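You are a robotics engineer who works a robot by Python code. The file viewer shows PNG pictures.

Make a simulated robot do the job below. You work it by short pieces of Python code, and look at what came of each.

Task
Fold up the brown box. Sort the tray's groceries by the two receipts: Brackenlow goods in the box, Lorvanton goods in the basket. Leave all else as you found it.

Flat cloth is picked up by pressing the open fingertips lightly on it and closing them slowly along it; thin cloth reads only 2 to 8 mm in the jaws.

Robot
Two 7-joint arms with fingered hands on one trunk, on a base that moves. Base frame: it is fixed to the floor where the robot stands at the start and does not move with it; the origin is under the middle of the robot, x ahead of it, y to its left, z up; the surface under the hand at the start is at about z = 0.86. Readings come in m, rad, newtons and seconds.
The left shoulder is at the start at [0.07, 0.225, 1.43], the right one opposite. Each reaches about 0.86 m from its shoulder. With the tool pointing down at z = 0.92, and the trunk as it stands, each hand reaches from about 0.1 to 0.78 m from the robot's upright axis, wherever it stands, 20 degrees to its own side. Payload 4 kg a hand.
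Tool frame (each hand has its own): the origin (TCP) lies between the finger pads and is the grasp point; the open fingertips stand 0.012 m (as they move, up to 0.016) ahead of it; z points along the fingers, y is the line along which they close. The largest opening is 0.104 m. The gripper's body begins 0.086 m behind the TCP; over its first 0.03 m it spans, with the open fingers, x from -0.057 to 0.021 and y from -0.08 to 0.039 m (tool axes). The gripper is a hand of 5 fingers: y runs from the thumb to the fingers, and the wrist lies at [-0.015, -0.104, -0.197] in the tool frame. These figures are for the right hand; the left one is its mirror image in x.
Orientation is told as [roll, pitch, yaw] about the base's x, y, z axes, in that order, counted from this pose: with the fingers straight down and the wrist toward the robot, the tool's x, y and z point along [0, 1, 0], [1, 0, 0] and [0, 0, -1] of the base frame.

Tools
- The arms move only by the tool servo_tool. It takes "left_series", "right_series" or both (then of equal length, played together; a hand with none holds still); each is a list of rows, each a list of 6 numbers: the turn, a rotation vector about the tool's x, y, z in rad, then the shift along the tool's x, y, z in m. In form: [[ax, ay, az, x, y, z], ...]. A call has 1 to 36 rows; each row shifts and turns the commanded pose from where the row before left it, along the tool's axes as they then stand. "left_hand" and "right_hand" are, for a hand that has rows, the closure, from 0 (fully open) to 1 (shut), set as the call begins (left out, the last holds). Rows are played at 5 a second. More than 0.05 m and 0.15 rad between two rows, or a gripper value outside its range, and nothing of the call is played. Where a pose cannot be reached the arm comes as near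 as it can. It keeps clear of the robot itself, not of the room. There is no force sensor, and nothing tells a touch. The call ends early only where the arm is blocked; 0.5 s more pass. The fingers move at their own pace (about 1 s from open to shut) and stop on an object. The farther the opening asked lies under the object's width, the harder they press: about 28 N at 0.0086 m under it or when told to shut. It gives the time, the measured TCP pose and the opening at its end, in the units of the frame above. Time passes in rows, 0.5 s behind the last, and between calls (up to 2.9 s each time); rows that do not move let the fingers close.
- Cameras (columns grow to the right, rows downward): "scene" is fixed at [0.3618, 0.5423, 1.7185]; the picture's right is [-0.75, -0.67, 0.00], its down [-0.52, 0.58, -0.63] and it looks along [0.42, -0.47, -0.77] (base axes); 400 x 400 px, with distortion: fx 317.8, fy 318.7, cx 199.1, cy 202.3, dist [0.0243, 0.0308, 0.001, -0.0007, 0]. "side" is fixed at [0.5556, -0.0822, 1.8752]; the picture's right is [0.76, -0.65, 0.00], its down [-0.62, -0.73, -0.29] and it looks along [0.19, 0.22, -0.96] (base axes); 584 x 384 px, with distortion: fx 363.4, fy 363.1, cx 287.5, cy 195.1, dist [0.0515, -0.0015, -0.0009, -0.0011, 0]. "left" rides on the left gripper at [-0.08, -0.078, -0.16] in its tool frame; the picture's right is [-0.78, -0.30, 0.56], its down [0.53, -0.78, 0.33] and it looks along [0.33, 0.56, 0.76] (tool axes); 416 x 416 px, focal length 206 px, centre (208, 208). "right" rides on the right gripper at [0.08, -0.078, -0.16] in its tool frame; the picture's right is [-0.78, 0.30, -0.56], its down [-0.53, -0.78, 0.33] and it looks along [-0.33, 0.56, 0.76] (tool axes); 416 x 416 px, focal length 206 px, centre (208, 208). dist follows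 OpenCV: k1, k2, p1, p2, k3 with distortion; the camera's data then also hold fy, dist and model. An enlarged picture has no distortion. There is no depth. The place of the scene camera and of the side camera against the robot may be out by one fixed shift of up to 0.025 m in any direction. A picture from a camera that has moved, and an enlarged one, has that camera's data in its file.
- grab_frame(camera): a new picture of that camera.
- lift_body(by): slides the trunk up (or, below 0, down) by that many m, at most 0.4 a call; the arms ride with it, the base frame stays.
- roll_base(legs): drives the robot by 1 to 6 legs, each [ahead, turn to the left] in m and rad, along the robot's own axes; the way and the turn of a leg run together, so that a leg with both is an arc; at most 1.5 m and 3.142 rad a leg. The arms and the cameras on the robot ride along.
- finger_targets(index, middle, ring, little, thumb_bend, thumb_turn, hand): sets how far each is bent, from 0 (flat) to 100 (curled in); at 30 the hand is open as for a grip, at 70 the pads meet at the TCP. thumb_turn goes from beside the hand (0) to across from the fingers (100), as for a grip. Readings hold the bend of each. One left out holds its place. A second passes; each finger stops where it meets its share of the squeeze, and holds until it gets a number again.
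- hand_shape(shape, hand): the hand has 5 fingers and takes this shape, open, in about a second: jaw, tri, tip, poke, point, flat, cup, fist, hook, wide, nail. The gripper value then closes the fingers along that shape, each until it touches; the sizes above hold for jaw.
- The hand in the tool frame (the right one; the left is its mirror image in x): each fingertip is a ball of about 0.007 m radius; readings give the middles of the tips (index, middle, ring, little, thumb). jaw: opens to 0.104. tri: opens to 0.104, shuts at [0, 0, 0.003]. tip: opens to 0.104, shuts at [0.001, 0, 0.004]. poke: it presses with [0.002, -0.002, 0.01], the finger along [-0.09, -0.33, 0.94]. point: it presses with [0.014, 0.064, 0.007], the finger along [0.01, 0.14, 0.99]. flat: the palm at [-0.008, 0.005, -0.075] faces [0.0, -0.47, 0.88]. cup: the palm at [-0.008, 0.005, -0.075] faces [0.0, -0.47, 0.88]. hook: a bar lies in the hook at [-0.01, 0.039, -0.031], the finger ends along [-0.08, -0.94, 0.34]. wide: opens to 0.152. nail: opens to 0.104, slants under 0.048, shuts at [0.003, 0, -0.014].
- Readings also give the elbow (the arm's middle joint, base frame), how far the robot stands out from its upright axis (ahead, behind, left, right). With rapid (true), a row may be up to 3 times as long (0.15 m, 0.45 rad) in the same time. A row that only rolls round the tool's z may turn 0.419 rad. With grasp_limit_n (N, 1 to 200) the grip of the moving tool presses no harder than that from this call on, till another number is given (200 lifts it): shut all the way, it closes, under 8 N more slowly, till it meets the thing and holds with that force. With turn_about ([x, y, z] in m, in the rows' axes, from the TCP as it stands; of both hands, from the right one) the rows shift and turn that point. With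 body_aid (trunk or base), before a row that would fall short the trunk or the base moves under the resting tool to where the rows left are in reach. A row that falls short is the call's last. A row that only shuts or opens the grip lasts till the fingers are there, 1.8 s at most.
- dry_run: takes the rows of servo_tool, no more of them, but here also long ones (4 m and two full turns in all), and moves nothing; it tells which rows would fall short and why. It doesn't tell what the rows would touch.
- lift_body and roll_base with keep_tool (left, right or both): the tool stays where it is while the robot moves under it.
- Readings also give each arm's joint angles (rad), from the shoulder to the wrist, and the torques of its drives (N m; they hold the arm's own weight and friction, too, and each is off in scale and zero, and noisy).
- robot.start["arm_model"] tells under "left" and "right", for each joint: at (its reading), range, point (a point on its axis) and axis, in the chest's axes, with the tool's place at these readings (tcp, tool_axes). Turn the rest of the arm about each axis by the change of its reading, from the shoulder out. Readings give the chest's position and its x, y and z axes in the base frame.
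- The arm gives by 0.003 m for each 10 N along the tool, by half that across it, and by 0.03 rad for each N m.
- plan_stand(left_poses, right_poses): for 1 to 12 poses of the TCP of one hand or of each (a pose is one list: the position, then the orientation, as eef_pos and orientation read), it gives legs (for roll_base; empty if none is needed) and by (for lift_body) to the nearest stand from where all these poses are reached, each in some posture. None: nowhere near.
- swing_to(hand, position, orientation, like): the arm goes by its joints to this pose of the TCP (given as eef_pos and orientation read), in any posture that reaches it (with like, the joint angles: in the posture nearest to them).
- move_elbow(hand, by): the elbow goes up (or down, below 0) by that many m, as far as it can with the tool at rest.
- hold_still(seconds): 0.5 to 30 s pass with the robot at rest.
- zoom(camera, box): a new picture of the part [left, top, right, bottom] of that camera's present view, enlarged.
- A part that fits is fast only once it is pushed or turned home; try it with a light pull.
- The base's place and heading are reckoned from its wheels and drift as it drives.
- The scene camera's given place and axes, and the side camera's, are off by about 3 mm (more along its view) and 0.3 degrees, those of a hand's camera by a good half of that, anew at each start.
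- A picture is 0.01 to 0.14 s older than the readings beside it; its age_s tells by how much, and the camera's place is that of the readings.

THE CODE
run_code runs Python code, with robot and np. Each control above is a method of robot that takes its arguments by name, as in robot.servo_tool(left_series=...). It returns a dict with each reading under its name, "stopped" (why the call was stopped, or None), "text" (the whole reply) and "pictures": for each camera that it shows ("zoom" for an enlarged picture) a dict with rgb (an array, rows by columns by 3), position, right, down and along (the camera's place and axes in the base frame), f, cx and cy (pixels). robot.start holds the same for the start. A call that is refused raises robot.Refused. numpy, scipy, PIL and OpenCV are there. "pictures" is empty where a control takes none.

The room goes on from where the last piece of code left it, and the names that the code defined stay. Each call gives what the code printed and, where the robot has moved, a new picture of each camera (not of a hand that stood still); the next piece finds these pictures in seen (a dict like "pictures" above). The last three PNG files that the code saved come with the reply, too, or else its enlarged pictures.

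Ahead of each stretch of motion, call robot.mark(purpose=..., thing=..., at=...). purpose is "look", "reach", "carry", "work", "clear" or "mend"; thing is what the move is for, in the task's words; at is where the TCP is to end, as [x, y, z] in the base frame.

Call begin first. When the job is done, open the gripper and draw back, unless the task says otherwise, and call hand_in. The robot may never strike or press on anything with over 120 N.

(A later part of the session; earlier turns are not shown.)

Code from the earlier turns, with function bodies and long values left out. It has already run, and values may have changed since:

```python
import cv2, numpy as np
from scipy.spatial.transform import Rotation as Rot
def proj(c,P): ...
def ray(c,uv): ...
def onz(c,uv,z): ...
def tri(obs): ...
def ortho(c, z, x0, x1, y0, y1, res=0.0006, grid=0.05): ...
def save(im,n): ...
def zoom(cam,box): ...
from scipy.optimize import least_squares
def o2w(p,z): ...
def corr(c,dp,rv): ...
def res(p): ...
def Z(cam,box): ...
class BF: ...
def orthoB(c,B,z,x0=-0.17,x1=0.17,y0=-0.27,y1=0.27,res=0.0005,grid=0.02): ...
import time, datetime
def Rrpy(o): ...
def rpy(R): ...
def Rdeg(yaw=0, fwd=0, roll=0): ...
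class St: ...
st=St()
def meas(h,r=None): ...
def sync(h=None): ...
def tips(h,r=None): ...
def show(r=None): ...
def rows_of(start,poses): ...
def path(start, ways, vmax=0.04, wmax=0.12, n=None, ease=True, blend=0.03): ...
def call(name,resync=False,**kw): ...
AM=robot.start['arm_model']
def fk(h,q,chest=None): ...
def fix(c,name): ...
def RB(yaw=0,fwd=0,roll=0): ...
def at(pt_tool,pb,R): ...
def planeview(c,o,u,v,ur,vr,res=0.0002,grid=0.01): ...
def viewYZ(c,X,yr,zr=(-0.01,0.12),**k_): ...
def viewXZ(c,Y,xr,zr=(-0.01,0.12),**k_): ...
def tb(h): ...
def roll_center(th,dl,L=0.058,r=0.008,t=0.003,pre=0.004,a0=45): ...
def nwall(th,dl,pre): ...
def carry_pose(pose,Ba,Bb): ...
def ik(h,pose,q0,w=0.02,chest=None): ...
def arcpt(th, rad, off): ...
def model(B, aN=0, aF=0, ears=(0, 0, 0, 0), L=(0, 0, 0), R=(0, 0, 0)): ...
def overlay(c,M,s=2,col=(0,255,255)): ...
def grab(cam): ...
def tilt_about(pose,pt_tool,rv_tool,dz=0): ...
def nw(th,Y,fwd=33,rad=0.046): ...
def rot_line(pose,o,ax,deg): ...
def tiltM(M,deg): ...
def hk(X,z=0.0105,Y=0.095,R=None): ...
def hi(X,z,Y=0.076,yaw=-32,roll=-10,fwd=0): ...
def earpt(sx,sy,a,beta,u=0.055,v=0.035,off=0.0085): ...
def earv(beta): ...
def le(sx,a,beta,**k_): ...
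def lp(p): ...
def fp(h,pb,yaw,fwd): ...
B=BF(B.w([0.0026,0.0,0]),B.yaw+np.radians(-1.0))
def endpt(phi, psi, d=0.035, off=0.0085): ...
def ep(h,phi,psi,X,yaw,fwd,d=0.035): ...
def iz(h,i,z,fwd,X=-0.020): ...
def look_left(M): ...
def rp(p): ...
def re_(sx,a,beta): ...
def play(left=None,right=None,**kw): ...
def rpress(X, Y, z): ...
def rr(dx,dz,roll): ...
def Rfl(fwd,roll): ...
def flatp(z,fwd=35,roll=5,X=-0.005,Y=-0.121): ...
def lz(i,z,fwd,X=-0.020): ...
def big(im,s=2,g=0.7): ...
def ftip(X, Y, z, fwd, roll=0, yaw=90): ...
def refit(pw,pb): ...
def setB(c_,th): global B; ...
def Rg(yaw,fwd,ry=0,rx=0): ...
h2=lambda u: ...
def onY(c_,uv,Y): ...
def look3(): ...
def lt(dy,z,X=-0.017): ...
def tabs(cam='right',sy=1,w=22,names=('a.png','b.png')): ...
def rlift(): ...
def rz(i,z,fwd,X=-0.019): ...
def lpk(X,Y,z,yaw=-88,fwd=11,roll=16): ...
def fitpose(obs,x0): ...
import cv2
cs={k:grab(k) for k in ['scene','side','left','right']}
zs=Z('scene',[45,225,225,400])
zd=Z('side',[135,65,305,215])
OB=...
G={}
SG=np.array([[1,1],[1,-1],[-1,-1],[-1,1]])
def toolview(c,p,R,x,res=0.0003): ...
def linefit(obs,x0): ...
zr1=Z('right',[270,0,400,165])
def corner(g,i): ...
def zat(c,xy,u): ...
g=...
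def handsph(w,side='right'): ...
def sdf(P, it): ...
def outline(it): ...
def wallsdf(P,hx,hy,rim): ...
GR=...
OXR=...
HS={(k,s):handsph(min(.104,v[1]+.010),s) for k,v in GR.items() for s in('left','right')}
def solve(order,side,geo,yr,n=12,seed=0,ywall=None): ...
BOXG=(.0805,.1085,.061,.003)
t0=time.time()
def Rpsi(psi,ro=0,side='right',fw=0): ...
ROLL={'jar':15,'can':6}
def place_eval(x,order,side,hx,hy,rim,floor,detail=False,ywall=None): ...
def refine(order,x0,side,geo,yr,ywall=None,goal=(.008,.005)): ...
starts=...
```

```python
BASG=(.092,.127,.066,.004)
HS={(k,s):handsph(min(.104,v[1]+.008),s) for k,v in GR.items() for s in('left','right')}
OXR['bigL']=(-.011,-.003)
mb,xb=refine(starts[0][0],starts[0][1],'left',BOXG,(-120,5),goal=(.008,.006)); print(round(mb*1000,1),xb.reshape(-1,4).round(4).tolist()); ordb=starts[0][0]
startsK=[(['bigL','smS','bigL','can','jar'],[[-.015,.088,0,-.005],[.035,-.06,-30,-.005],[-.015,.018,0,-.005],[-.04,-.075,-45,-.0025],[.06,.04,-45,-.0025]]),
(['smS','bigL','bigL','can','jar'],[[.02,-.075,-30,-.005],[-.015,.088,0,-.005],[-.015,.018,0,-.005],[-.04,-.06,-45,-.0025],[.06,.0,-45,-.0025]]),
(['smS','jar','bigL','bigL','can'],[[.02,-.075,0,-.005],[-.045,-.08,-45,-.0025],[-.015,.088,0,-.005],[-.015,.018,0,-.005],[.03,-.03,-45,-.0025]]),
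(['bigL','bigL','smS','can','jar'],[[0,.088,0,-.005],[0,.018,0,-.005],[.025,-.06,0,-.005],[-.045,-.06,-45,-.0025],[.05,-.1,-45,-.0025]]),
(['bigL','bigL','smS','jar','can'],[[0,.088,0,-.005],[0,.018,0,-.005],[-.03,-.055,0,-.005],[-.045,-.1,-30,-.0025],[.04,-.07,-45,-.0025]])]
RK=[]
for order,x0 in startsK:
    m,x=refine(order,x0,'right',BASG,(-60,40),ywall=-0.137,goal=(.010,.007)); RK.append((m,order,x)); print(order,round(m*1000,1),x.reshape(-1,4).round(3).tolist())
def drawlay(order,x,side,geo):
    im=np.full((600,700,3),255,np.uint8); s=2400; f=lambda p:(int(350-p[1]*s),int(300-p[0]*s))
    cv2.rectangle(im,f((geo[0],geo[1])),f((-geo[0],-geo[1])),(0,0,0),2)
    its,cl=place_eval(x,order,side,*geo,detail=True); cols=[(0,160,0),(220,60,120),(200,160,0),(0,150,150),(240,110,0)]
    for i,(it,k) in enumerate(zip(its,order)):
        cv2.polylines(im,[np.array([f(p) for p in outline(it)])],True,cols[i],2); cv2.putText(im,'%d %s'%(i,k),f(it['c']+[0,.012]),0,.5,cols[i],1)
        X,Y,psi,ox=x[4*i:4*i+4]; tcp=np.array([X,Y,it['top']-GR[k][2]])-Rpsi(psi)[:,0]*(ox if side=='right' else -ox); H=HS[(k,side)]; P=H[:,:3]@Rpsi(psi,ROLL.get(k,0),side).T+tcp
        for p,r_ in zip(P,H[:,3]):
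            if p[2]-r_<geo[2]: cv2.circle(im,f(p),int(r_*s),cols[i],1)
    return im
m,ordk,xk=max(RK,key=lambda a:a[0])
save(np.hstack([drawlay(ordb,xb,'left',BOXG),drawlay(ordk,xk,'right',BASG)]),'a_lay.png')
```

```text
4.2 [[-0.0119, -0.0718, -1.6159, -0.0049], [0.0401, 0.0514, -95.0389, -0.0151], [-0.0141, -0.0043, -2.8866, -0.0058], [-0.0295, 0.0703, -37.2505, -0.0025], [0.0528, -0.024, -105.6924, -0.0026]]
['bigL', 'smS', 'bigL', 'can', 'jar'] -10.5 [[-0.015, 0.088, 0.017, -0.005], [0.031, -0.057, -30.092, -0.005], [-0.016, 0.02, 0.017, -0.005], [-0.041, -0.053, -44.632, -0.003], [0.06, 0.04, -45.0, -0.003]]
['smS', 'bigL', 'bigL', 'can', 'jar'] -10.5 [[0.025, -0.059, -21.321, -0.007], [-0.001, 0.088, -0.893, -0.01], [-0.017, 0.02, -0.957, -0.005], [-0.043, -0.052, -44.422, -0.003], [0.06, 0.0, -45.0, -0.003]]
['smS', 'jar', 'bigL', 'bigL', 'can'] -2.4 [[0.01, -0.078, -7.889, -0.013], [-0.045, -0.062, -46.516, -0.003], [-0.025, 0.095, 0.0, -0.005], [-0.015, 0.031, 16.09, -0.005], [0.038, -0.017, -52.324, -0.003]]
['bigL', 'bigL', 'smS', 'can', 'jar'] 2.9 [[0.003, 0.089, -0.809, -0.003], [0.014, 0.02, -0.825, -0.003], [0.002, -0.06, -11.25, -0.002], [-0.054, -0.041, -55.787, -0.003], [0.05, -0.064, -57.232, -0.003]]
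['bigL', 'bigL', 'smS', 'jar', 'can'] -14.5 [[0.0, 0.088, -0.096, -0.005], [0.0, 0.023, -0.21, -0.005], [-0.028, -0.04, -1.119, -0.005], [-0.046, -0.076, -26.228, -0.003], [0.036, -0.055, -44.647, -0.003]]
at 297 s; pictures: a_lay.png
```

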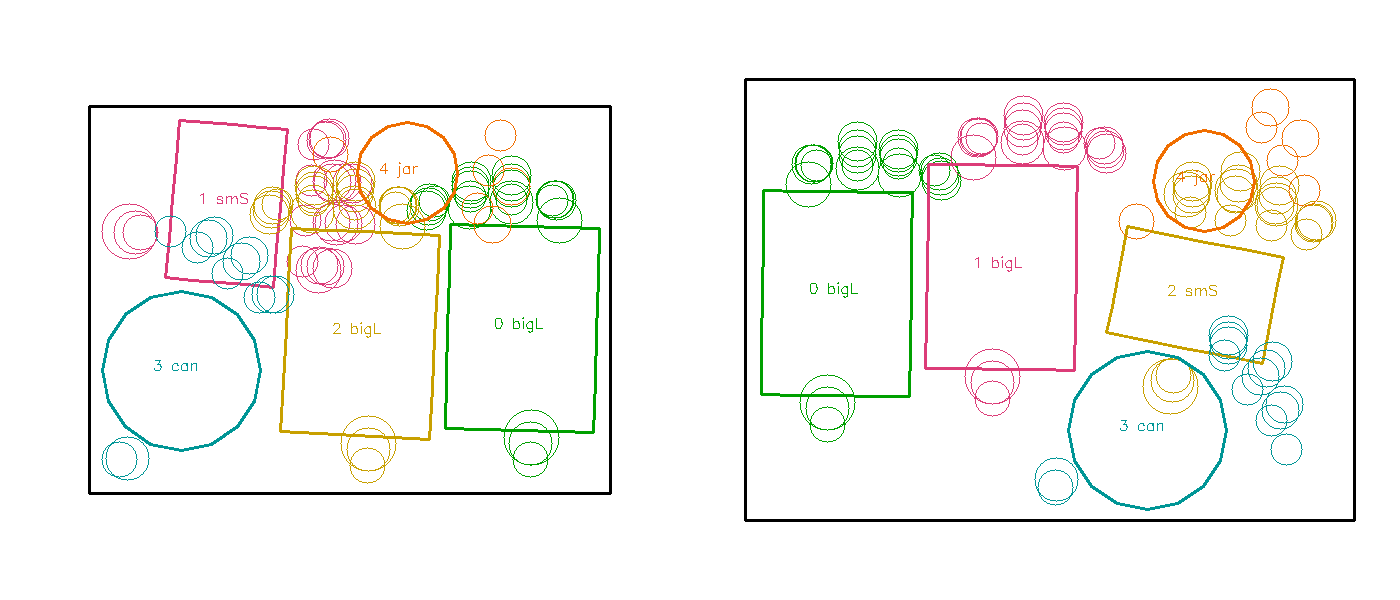

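```python
print(np.degrees(AM['left']['range']).round(0).tolist()); print([k for k in st.r.keys()])
def rimsdf(P):
    c=np.array([0.713,0.4125]); a=np.radians(-1.6); d=P[...,:2]-c
    u=np.abs(d[...,0]*np.cos(a)+d[...,1]*np.sin(a))-0.199; v=np.abs(-d[...,0]*np.sin(a)+d[...,1]*np.cos(a))-0.1295
    e=np.abs(np.maximum(u,v))-0.004; z=P[...,2]-0.875
    return np.hypot(np.maximum(e,0),np.maximum(z,0))+np.minimum(np.maximum(e,z),0)
a_=ortho(zs,0.874,0.49,0.94,0.26,0.57,res=0.0005,grid=0.05); b_=ortho(zd,0.874,0.49,0.94,0.26,0.57,res=0.0005,grid=0.05); save(np.hstack([a_,b_]),'a_tray.png')
def pickpose(nm,k,psi,ox,side,ro=None,fw=0,dz=None):
    g=G[nm]; Rm=Rpsi(psi,ROLL.get(k,0) if ro is None else ro,side,fw)
    return np.r_[g['c'],g['top']-(GR[k][2] if dz is None else dz)]-Rpsi(psi)[:,0]*(ox if side=='right' else -ox),Rm
def pickclear(nm,pose,w,side,gone=()):
    H=handsph(w,side); P=H[:,:3]@pose[1].T+pose[0]
    o={n:round(float((sdf(P,g)-H[:,3]).min()*1000),1) for n,g in G.items() if n not in gone}; o['rim']=round(float((rimsdf(P)-H[:,3]).min()*1000),1); o['floor']=round(float((P[:,2]-H[:,3]).min()-0.864)*1000,1)
    return {k:v for k,v in o.items() if v<12}
LB=[('lime gelatin','bigL',G['lime gelatin']['yaw']-90,.101),('dried cranberries','smS',G['dried cranberries']['yaw'],.055),('vanilla pudding','bigL',G['vanilla pudding']['yaw']-90,.099),('green chiles','can',-50,.084),('cinnamon','jar',-55,.062)]
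gone=[]; qL=np.array(st.r['left_joints'] if 'left_joints' in st.r else st.r[[k for k in st.r if k.startswith('left') and 'joint' in k][0]])
def boxpose(x4,k,side,cxy,yaw,floor=0.862,up=0.0):
    X,Y,psi,ox=x4; Q=Rot.from_euler('z',yaw,degrees=True).as_matrix()
    p=np.array([X,Y,floor+GR[k][0]['h']-GR[k][2]+up])-Rpsi(psi)[:,0]*(ox if side=='right' else -ox)
    return Q@p+[cxy[0],cxy[1],0],Q@Rpsi(psi,ROLL.get(k,0),side)
lo,hi_=np.array(AM['left']['range']).T
for i,(nm,k,psi,w) in enumerate(LB):
    pp=pickpose(nm,k,psi,xb[4*i+3],'left'); print(nm,pp[0].round(3),pickclear(nm,pp,w,'left',gone)); gone.append(nm)
    for lab,po in(('pick',pp),('place',boxpose(xb[4*i:4*i+4],k,'left',(0.61,0.11),-10))):
        q,e=ik('left',po,qL); print('   ',lab,round(e,4),np.degrees(q).round(0),'margin',np.degrees(np.minimum(q-lo,hi_-q).min()).round(0),'elbow',fk('left',q)[2][3].round(3))
```

```text
[[-66.0, 170.0], [-23.0, 147.0], [-147.0, 147.0], [2.0, 144.0], [-164.0, 164.0], [-115.0, 115.0], [-172.0, 172.0]]
['stopped', 'text', 't', 'left_eef_pos', 'left_orientation', 'left_opening', 'left_shape', 'left_bend', 'left_fingertips', 'left_joint angles', 'left_joint torques', 'left_elbow', 'right_eef_pos', 'right_orientation', 'right_opening', 'right_shape', 'right_bend', 'right_fingertips', 'right_joint angles', 'right_joint torques', 'right_elbow', "left joints allow a turn about the tool's z of", 'trunk travel left (down, up)', 'robot x, y, heading', 'stands out', 'chest position', 'chest axes', 'pictures']
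lime gelatin [0.558 0.474 0.884] {'lime gelatin': 3.1, 'rim': 4.3, 'floor': 8.4}
    pick 0.0005 [ 57.  74. -90.  89. 125. -48. -87.] margin 39.0 elbow [0.327 0.686 1.243]
    place 0.001 [ 53.   9. -82.  84.  17. -78.  78.] margin 32.0 elbow [0.44  0.378 1.106]
dried cranberries [0.645 0.479 0.883] {'raisins': 0.2, 'dried cranberries': 5.0, 'floor': 3.0}
    pick 0.0014 [ 39.  65. -67. 102.  26. -62.  84.] margin 42.0 elbow [0.335 0.664 1.188]
    place 0.0002 [ 67.  25. -90.  60. 114. -55. -74.] margin 48.0 elbow [0.477 0.46  1.182]
vanilla pudding [0.629 0.353 0.884] {'vanilla pudding': 2.8, 'rim': 0.9, 'floor': 8.1}
    pick 0.0003 [ 62.  53. -87.  76. 118. -54. -80.] margin 46.0 elbow [0.412 0.607 1.203]
    place 0.001 [ 46.  19. -74.  93.  15. -77.  70.] margin 38.0 elbow [0.422 0.442 1.087]
green chiles [0.712 0.327 0.904] {'cinnamon': 5.1, 'green chiles': 8.6}
    pick 0.0011 [ 65.  51. -88.  83.  72. -34.  -4.] margin 59.0 elbow [0.422 0.597 1.208]
    place 0.0011 [ 43.  37. -67. 105.  32. -59.  28.] margin 39.0 elbow [0.4   0.543 1.108]
cinnamon [0.783 0.346 0.92 ] {'sliced olives': 0.7, 'cinnamon': 10.5}
    pick 0.0009 [ 73.  45. -97.  69.  85. -29. -23.] margin 50.0 elbow [0.451 0.567 1.229]
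    place 0.0002 [ 70.  19. -90.  62. 109. -49. -81.] margin 42.0 elbow [0.486 0.427 1.193]
at 297 s; pictures: a_tray.png
```

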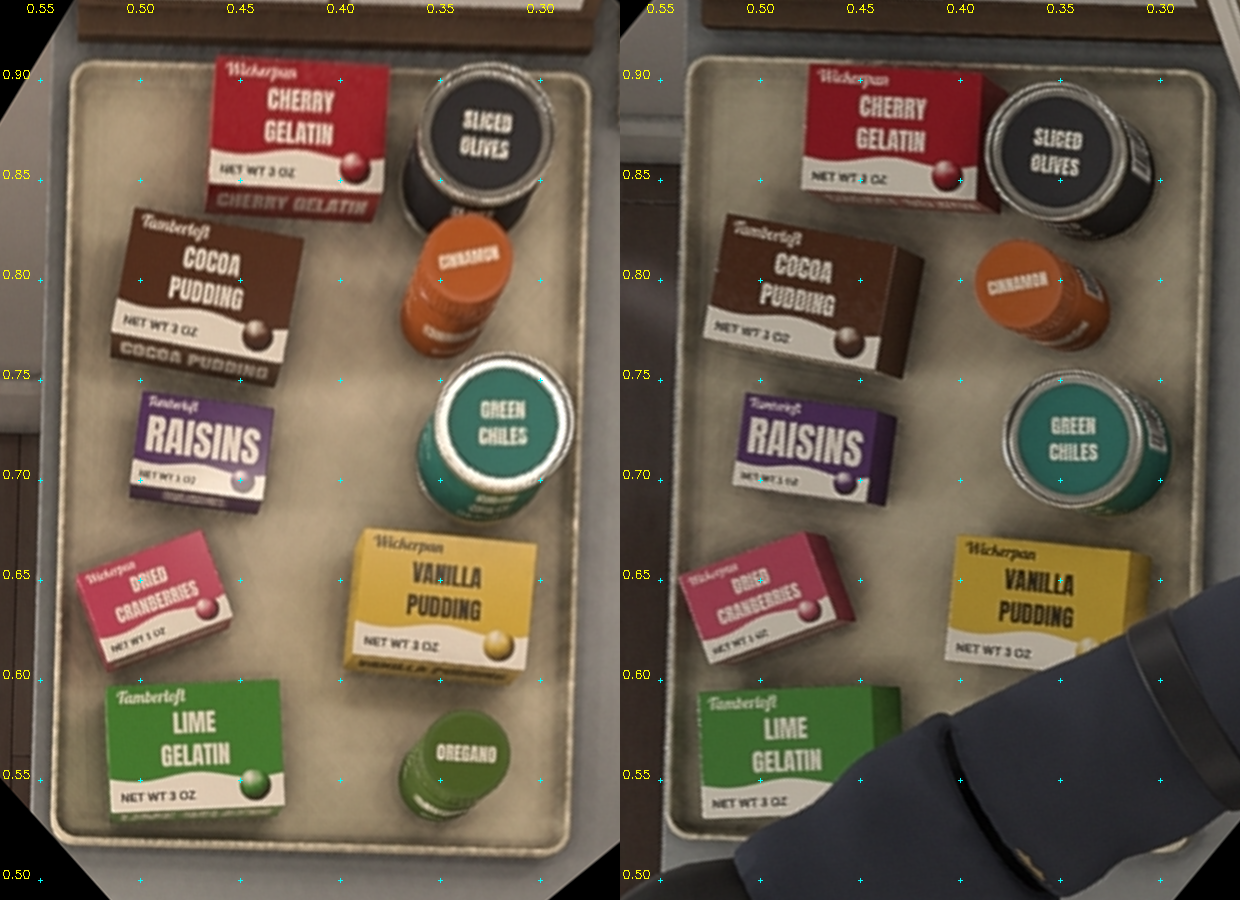

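```python
print('dark leg',onz(cs['side'],(155,75),0.0))
PP={nm:pickpose(nm,k,psi,xb[4*i+3],'left') for i,(nm,k,psi,w) in enumerate(LB)}
p,R=PP['lime gelatin']; hovL=(p+[0,0,0.075],R)
pl_,Rl_=st.cmd['left']
Lp=path(st.cmd['left'],[(np.array([0.57,0.0,1.015]),Rl_),(np.array([0.56,0.40,1.005]),R),hovL],vmax=0.042,blend=0.05)
pr_,Rr_=st.cmd['right']; d=np.array([0.108,0.101,0.0])
Rp=[st.cmd['right']]*4+path(st.cmd['right'],[(pr_+d*0.15+[0,0,0.002],Rr_),(pr_+d*0.85+[0,0,0.002],Rr_),(pr_+d,Rr_)],vmax=0.017,blend=0.01)
print(len(Lp),len(Rp))
r=play(Lp,Rp,dry=True)
if 'every row is in reach' in r['text']:
    robot.mark(purpose='carry',thing='brown box',at=list(map(float,Rp[-1][0])))
    r=play(Lp,Rp,rh=1.0,grasp_limit_n=16)
    cs={k:grab(k) for k in ['scene','side','left','right']}
    save(big(cs['side']['rgb'],2),'a_side.png')
    save(np.hstack([big(cs['left']['rgb'],2),big(cs['right']['rgb'],2)]),'a_hands.png')
```

```text
dark leg [ 0.806   1.4142 -0.    ]
16 15
every row is in reach
left fingertips at the last pose, as now bent (base frame): [[0.564, 0.479, 0.963], [0.575, 0.482, 1.013], [0.591, 0.485, 1.021], [0.604, 0.487, 1.028], [0.56, 0.481, 1.007]]
right fingertips at the last pose, as now bent (base frame): [[0.578, 0.0, 0.884], [0.596, 0.0, 0.884], [0.612, -0.001, 0.887], [0.627, -0.002, 0.899], [0.581, -0.023, 0.888]]
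t 301.0 stopped None base [0.0615, 0.1896, -0.193] chest z 1.3046
left [0.5652 0.4781 0.9666] [ -0.6   1.  -88.8] err mm [6.9 4.5 7.6] deg [ 1.   0.7 -0.9] open 0.0 bend [71.0, 93.0, 95.0, 96.0, 100.0, 100.0] elbow [0.3152, 0.6936, 1.2738]
right [ 0.586  -0.0116  0.8874] [ 0.3  4.8 84.4] err mm [ 2.   1.4 -0.8] deg [-0.2  0.  -0.3] open 0.0094 bend [69.0, 68.0, 68.0, 70.0, 66.0, 100.0] elbow [0.2945, -0.1852, 1.0888]
at 301 s; pictures: scene, right, left, side, a_side.png, a_hands.png
```

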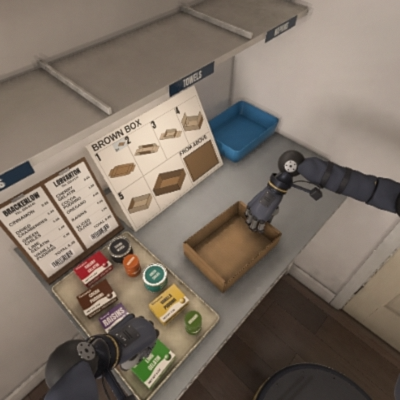

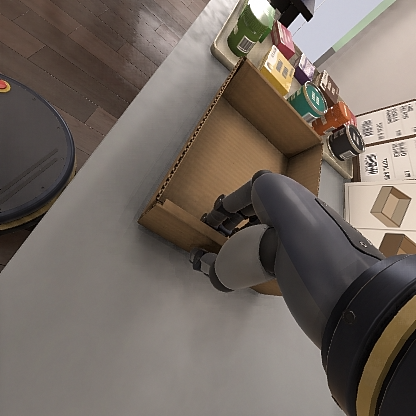

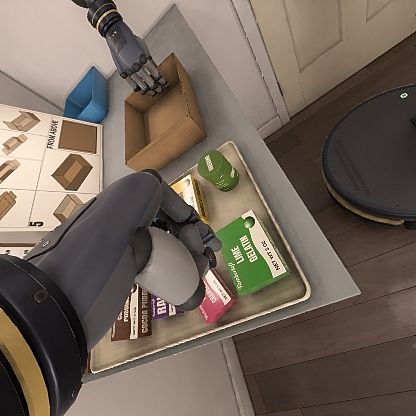

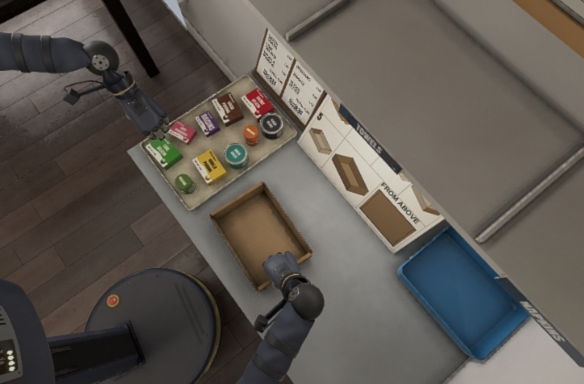

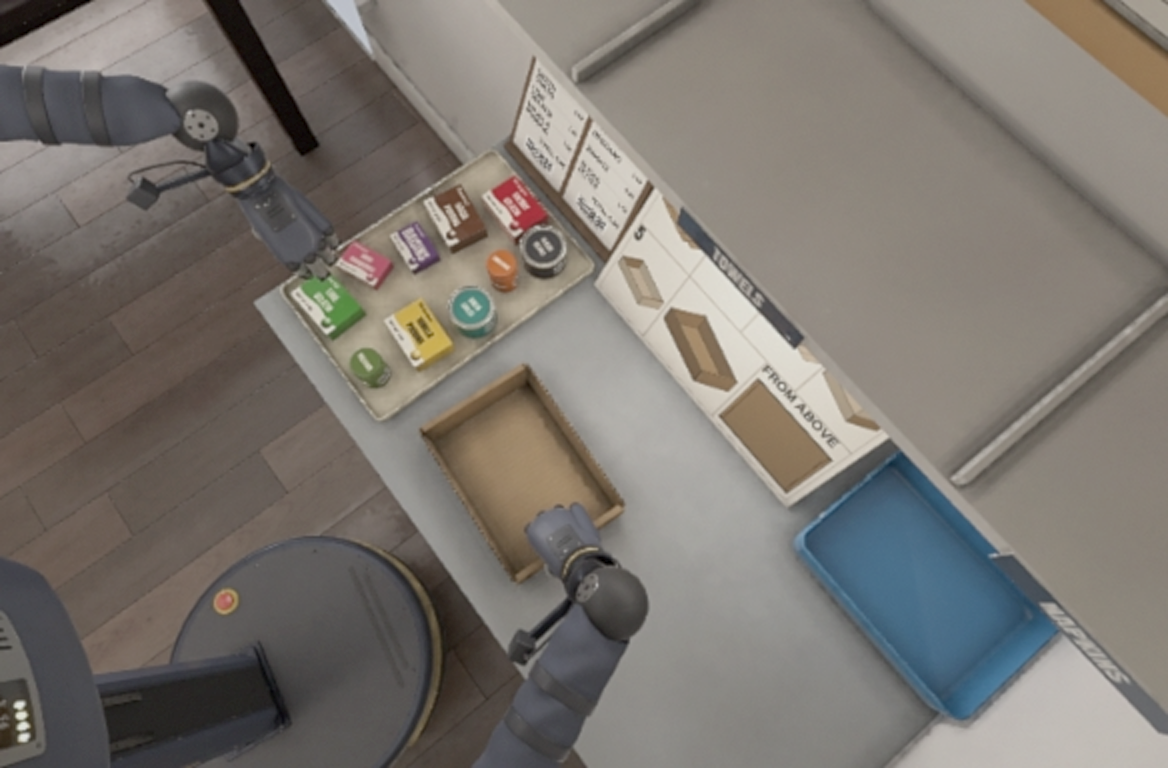

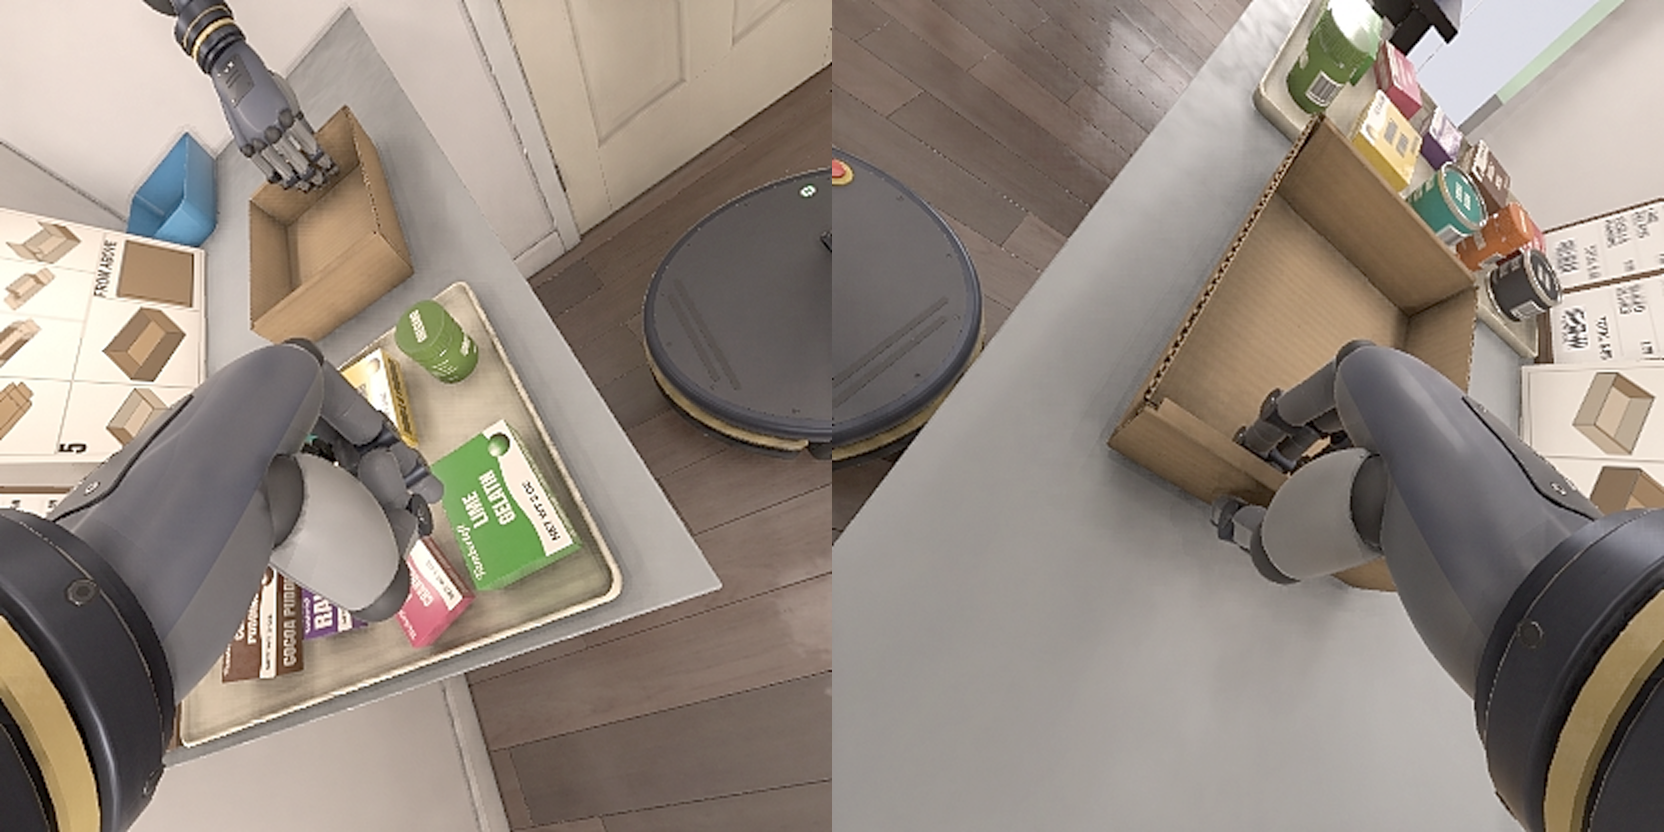

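```python
sync('left')
pr_,Rr_=st.cmd['right']
Rp=[st.cmd['right']]*2+path(st.cmd['right'],[(pr_+[0,0,0.075],Rr_),(np.array([0.52,-0.10,1.02]),Rdeg(62,0)),(np.array([0.42,-0.205,1.04]),Rdeg(30,0))],vmax=0.035,blend=0.03)
q=np.array(st.r['right_joint angles'])
for po in Rp[::3]+[Rp[-1]]:
    q,e=ik('right',po,q); print(round(e,4),fk('right',q)[2][3].round(3),fk('right',q)[2][5].round(3))
r=play(None,Rp,dry=True)
if 'every row is in reach' in r['text']:
    robot.mark(purpose='clear',thing='brown box',at=list(map(float,Rp[-1][0])))
    r=play(None,Rp,rh=0.55)
    robot.mark(purpose='reach',thing='lime gelatin',at=list(map(float,PP['lime gelatin'][0])))
    r=call('hand_shape',shape='jaw',hand='left'); show()
    cs={k:grab(k) for k in ['scene','side','left','right']}
    z1=Z('side',[190,165,340,300]); z2=Z('scene',[170,190,300,300])
    save(big(z1['rgb'],2,0.7),'a_1.png'); save(big(z2['rgb'],2,0.7),'a_2.png')
    z3=Z('left',[170,130,330,330]); save(big(z3['rgb'],2,0.9),'a_3.png')
```

```text
0.0 [ 0.293 -0.186  1.089] [ 0.592 -0.102  1.093]
0.0 [ 0.299 -0.197  1.103] [ 0.591 -0.103  1.145]
0.0002 [ 0.241 -0.256  1.105] [ 0.523 -0.167  1.2  ]
0.0002 [ 0.149 -0.306  1.115] [ 0.43  -0.228  1.224]
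0.0003 [ 0.064 -0.313  1.117] [ 0.347 -0.266  1.236]
0.0 [ 0.054 -0.313  1.117] [ 0.337 -0.27   1.237]
every row is in reach
right fingertips at the last pose, as now bent (base frame): [[0.423, -0.192, 1.037], [0.432, -0.206, 1.038], [0.44, -0.22, 1.041], [0.447, -0.234, 1.053], [0.409, -0.206, 1.039]]
t 305.5 stopped None base [0.0615, 0.1896, -0.193] chest z 1.3046
left [0.5652 0.478  0.9665] [ -0.6   1.  -88.8] err mm [ 0.  -0.1 -0.1] deg [0. 0. 0.] open 0.0 bend [71.0, 93.0, 95.0, 96.0, 100.0, 100.0] elbow [0.3152, 0.6936, 1.2738]
right [ 0.4209 -0.2018  1.0384] [-0.4  0.  29.4] err mm [ 0.9  3.2 -1.6] deg [-0.3 -0.2 -0.6] open 0.0459 bend [52.0, 52.0, 52.0, 52.0, 53.0, 100.0] elbow [0.0439, -0.3445, 1.1783]
t 306.4 stopped None base [0.0615, 0.1896, -0.193] chest z 1.3046
left [0.5654 0.4781 0.9664] [ -0.6   1.1 -88.8] err mm [ 0.2  0.  -0.2] deg [0.1 0.  0. ] open 0.0963 bend [32.0, 32.0, 36.0, 40.0, 34.0, 98.0] elbow [0.3152, 0.6936, 1.2738]
right [ 0.4212 -0.2018  1.0382] [-0.5  0.1 29.6] err mm [ 1.2  3.2 -1.8] deg [-0.5 -0.1 -0.4] open 0.0459 bend [52.0, 52.0, 52.0, 52.0, 53.0, 100.0] elbow [0.0451, -0.3405, 1.1756]
at 306 s; pictures: scene, right, left, side, a_1.png, a_2.png, a_3.png
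```

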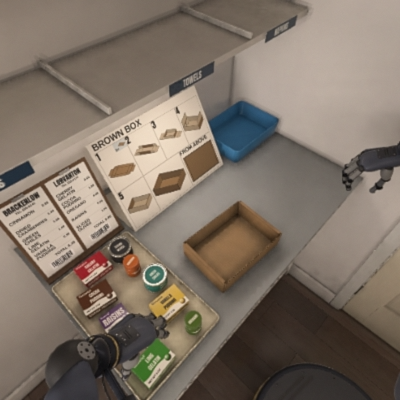

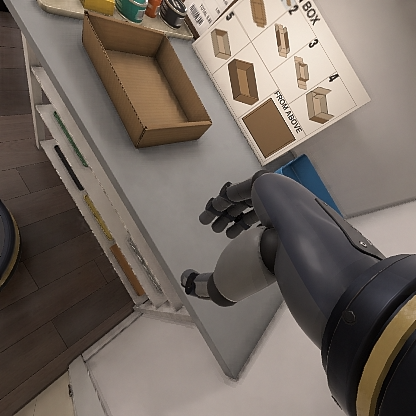

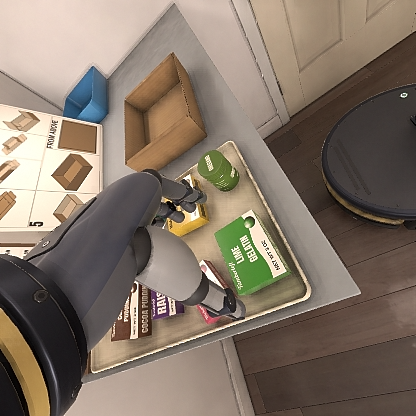

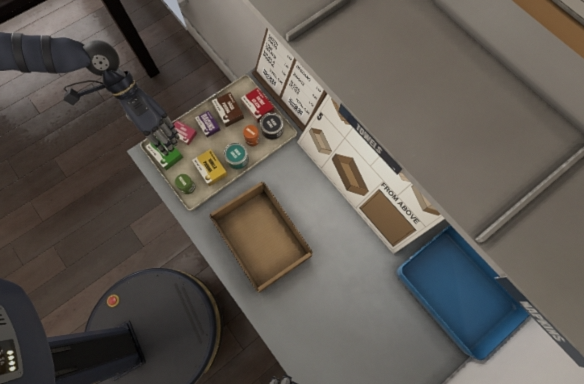

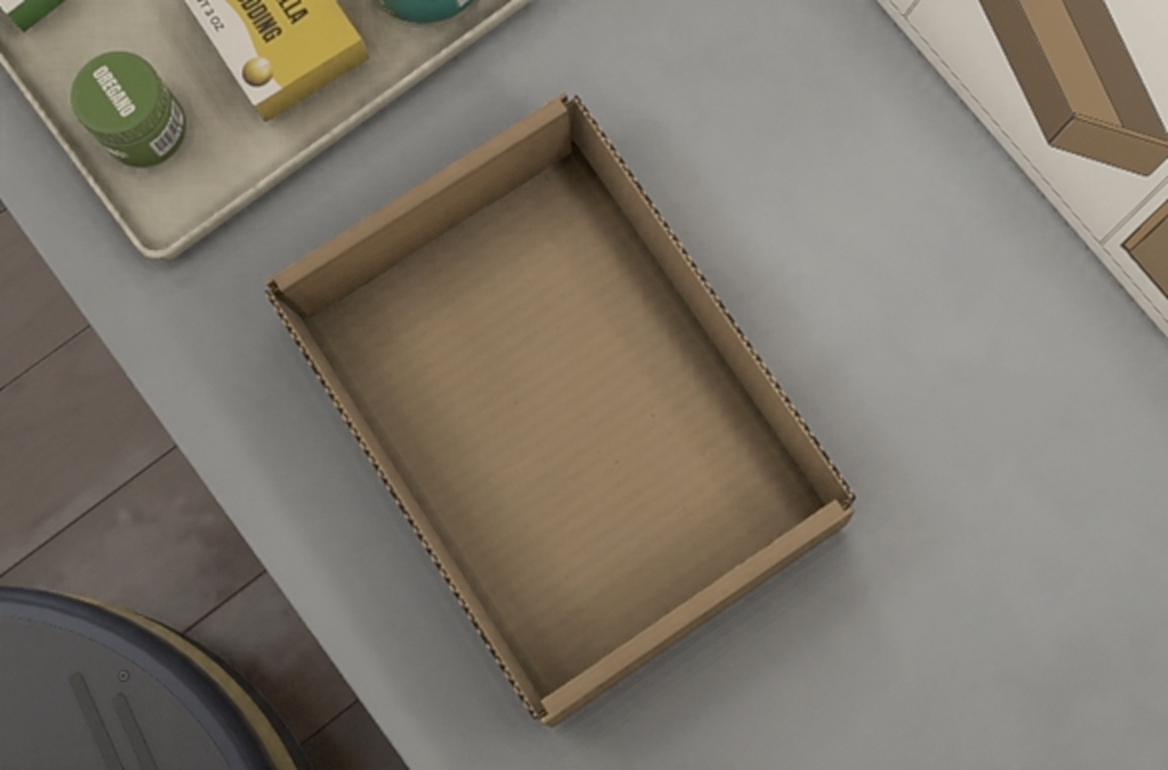

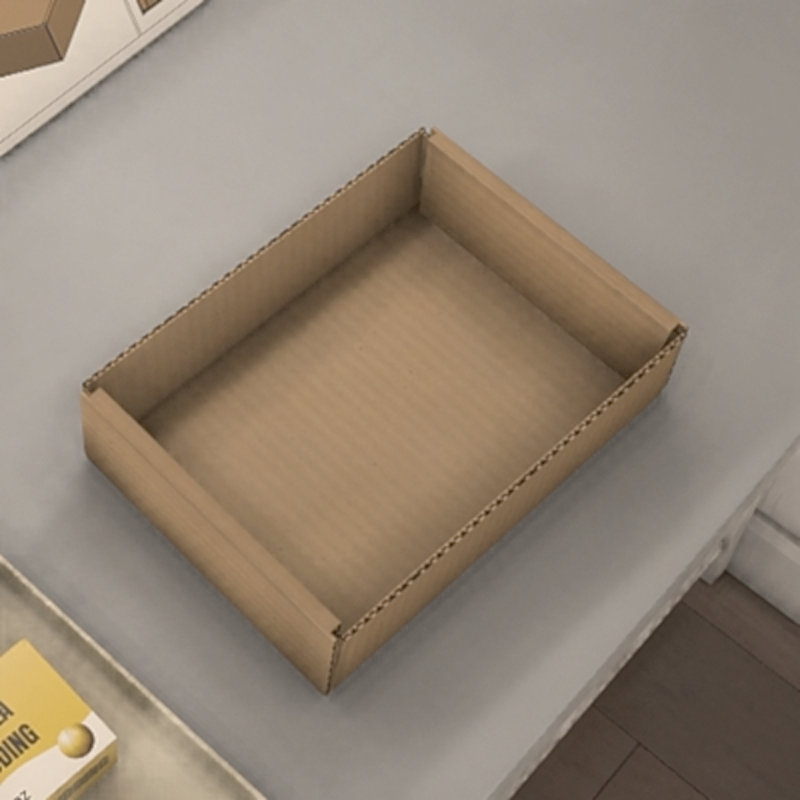

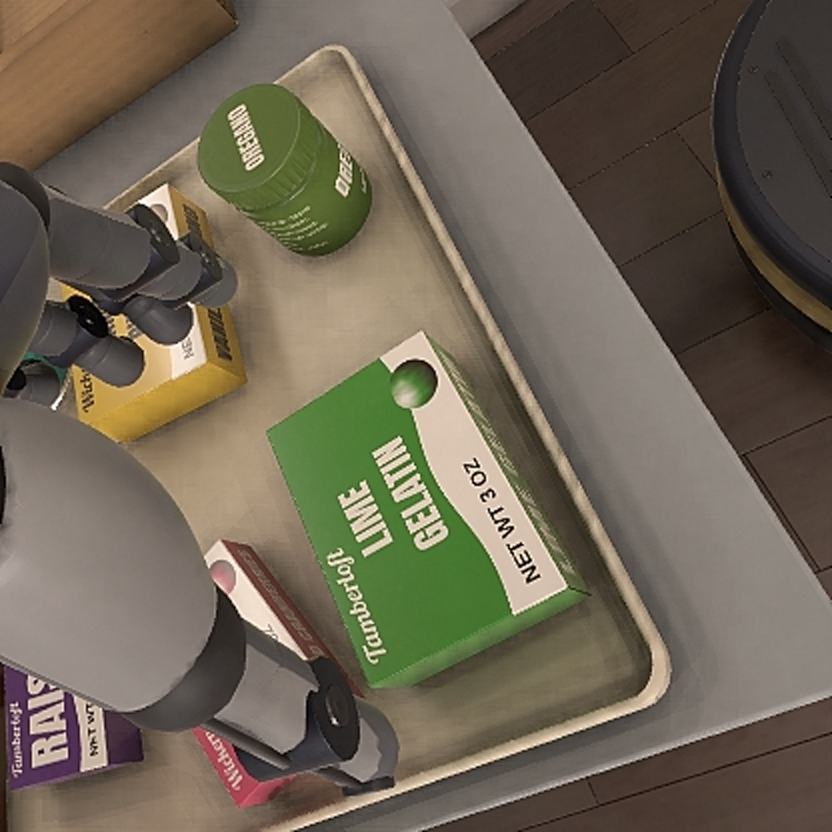

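```python
pb=[[-.082,.116],[.082,.116],[.082,-.116],[-.082,-.116]]
pw=[onz(z1,h2(u),0.9185) for u in[(268,290),(574,98),(853,498),(538,718)]]; refit(pw,pb)
pw2=[onz(z2,h2(u),0.9185) for u in[(340,639),(86,386),(424,129),(686,331)]]; refit(pw2,pb)
print([tri([(z1,h2(a)),(z2,h2(b))])[0].round(4) for a,b in zip([(268,290),(574,98),(853,498),(538,718)],[(340,639),(86,386),(424,129),(686,331)])])
c_,th=refit(pw+pw2,pb+pb); setB(c_,th)
g=G['lime gelatin']; pts=[onz(z3,h2(u),0.892) for u in[(366,684),(266,430),(420,331),(570,590)]]
refit(pts,SG*[.031,.0425]); print(g)
print('oregano',onz(z3,h2((250,140)),0.9215))
MB=dict(aN=90,aF=90,ears=(90,90,90,90),L=(90,90,90),R=(90,90,90))
za=Z('left',[115,45,215,175]); zb_=Z('right',[70,0,220,155])
save(np.hstack([overlay(za,model(B,**MB)),overlay(zb_,model(B,**MB))]),'a_1.png')
zt=Z('scene',[232,200,284,252]); zt2=Z('side',[205,178,272,225]); save(big(zt['rgb'],2,0.6),'a_2.png'); save(big(zt2['rgb'],2,0.55),'a_3.png')
```

```text
res mm [[2.7, -0.7], [-2.8, 0.5], [-3.0, -0.1], [3.2, 0.3]] c [0.6236 0.1008] yaw -5.79
res mm [[2.2, -1.2], [-2.1, 1.1], [-2.9, -0.4], [2.8, 0.5]] c [0.6228 0.1002] yaw -5.74
[array([0.5508, 0.2251, 0.9185]), array([0.7187, 0.2068, 0.9191]), array([ 0.6961, -0.0229,  0.9185]), array([ 0.5269, -0.0068,  0.9194])]
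res mm [[2.2, -1.0], [-3.3, 0.3], [-3.4, -0.4], [2.8, -0.1], [2.7, -0.8], [-1.6, 1.4], [-2.5, -0.1], [3.2, 0.8]] c [0.6232 0.1005] yaw -5.77
res mm [[0.0, 0.8], [0.3, -0.0], [-0.8, -0.0], [0.6, -0.8]] c [0.5616 0.472 ] yaw 2.21
{'c': array([0.5632, 0.4738]), 'top': 0.892, 'yaw': np.float64(2.158284861138547), 'w': 0.062, 'l': 0.085, 'kind': 'box', 'h': 0.028}
oregano [0.55   0.3479 0.9215]
at 306 s; pictures: a_1.png, a_2.png, a_3.png
```

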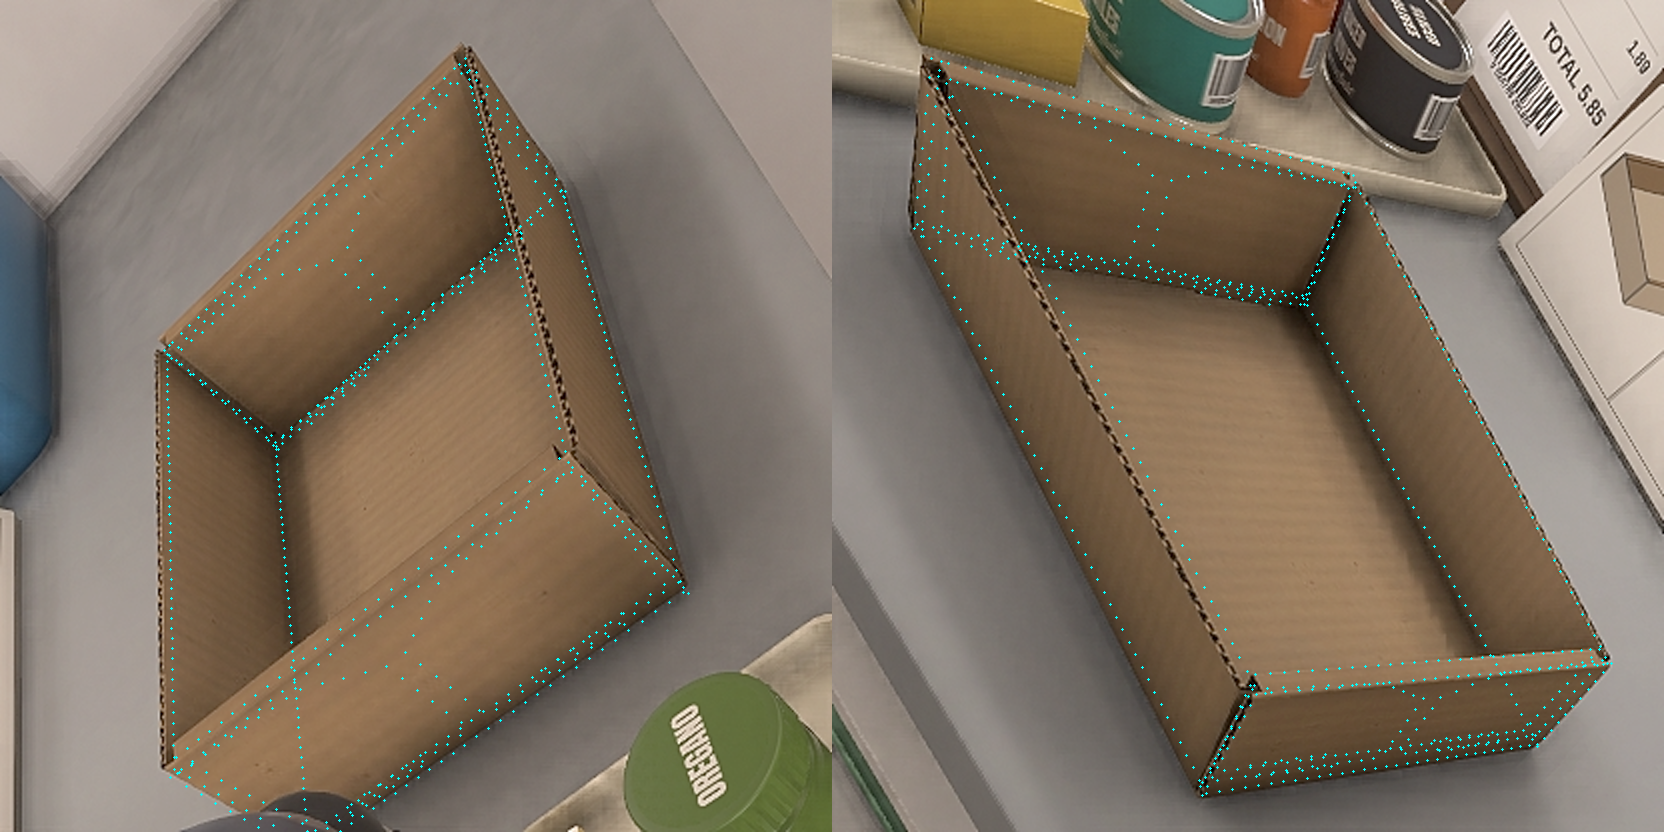

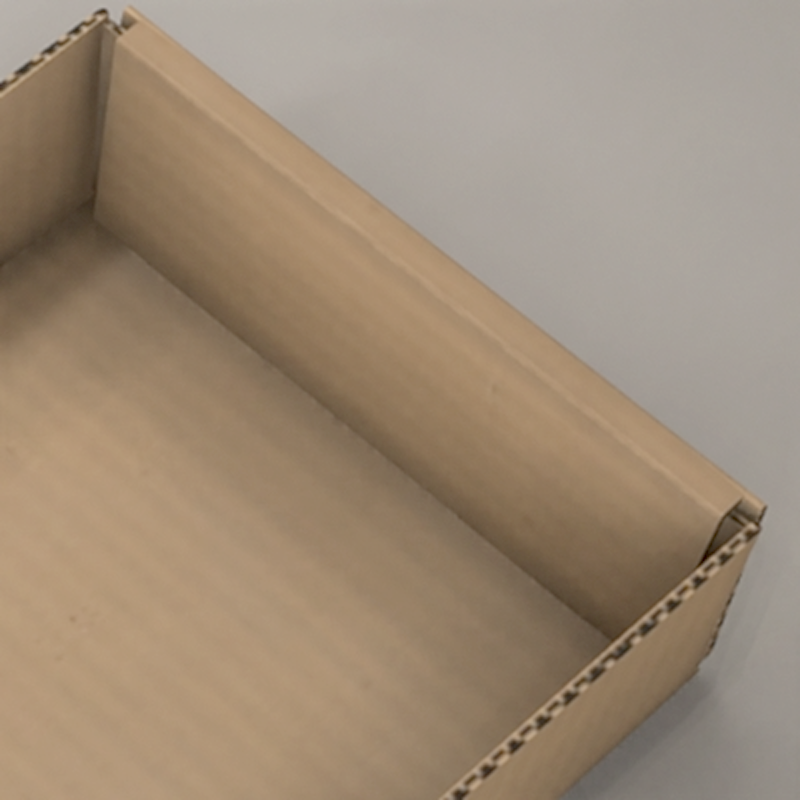

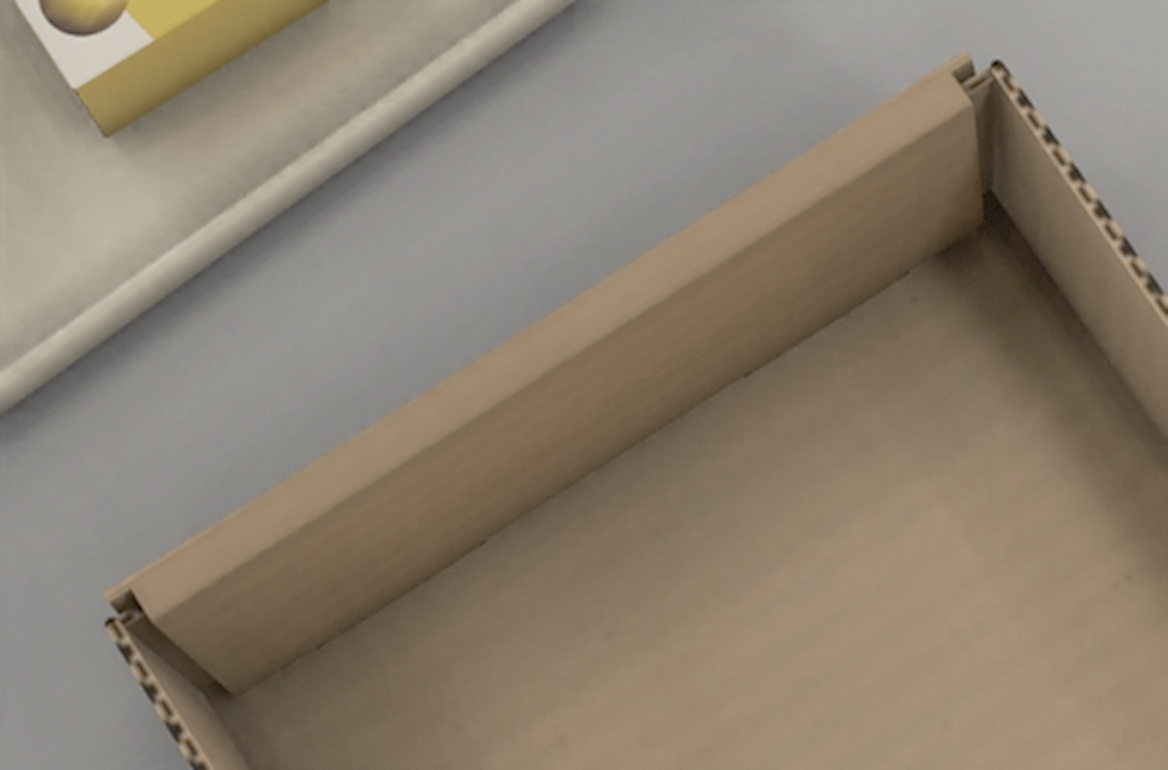

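```python
for g in G.values(): g['c']=g['c']+[-0.001,-0.001]
PP={nm:pickpose(nm,k,psi,xb[4*i+3],'left') for i,(nm,k,psi,w) in enumerate(LB)}
clo=lambda w:float(np.clip(1-w/0.104,0,1))
def up(po,dz): return (po[0]+[0,0,dz],po[1])
def mk(purpose,thing,po): robot.mark(purpose=purpose,thing=thing,at=[round(float(v),4) for v in po[0]])
def tt(h):
    p,R=meas(h); return ((np.array(tips(h))-p)@R).round(4)
sync('left'); po=PP['lime gelatin']
Lp=path(st.cmd['left'],[up(po,0.04),po],vmax=0.02,blend=0.015)
mk('reach','lime gelatin',po)
r=play(Lp,None,lh=0.02); print(len(Lp)); print(tt('left'))
z3=Z('left',[130,130,330,330]); save(big(z3['rgb'],2,0.9),'a_3.png')
```

```text
t 308.2 stopped None base [0.0615, 0.1896, -0.193] chest z 1.3046
left [0.5571 0.4729 0.8835] [  0.3   0.1 -87.6] err mm [-0.2  0.3 -0.5] deg [ 0.1 -0.3  0.2] open 0.0982 bend [32.0, 31.0, 31.0, 32.0, 32.0, 97.0] elbow [0.3266, 0.6851, 1.2449]
right [ 0.4212 -0.2017  1.0381] [-0.5  0.1 29.6] err mm [ 1.2  3.3 -1.9] deg [-0.5 -0.1 -0.4] open 0.0459 bend [52.0, 52.0, 52.0, 52.0, 53.0, 100.0] elbow [0.0451, -0.3405, 1.1756]
6
[[-0.0056  0.0573  0.0032]
 [ 0.0107  0.0577  0.0047]
 [ 0.0271  0.0586  0.0001]
 [ 0.043   0.0567 -0.0189]
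 [-0.0003 -0.0592  0.0025]]
at 308 s; pictures: scene, left, side, a_3.png
```

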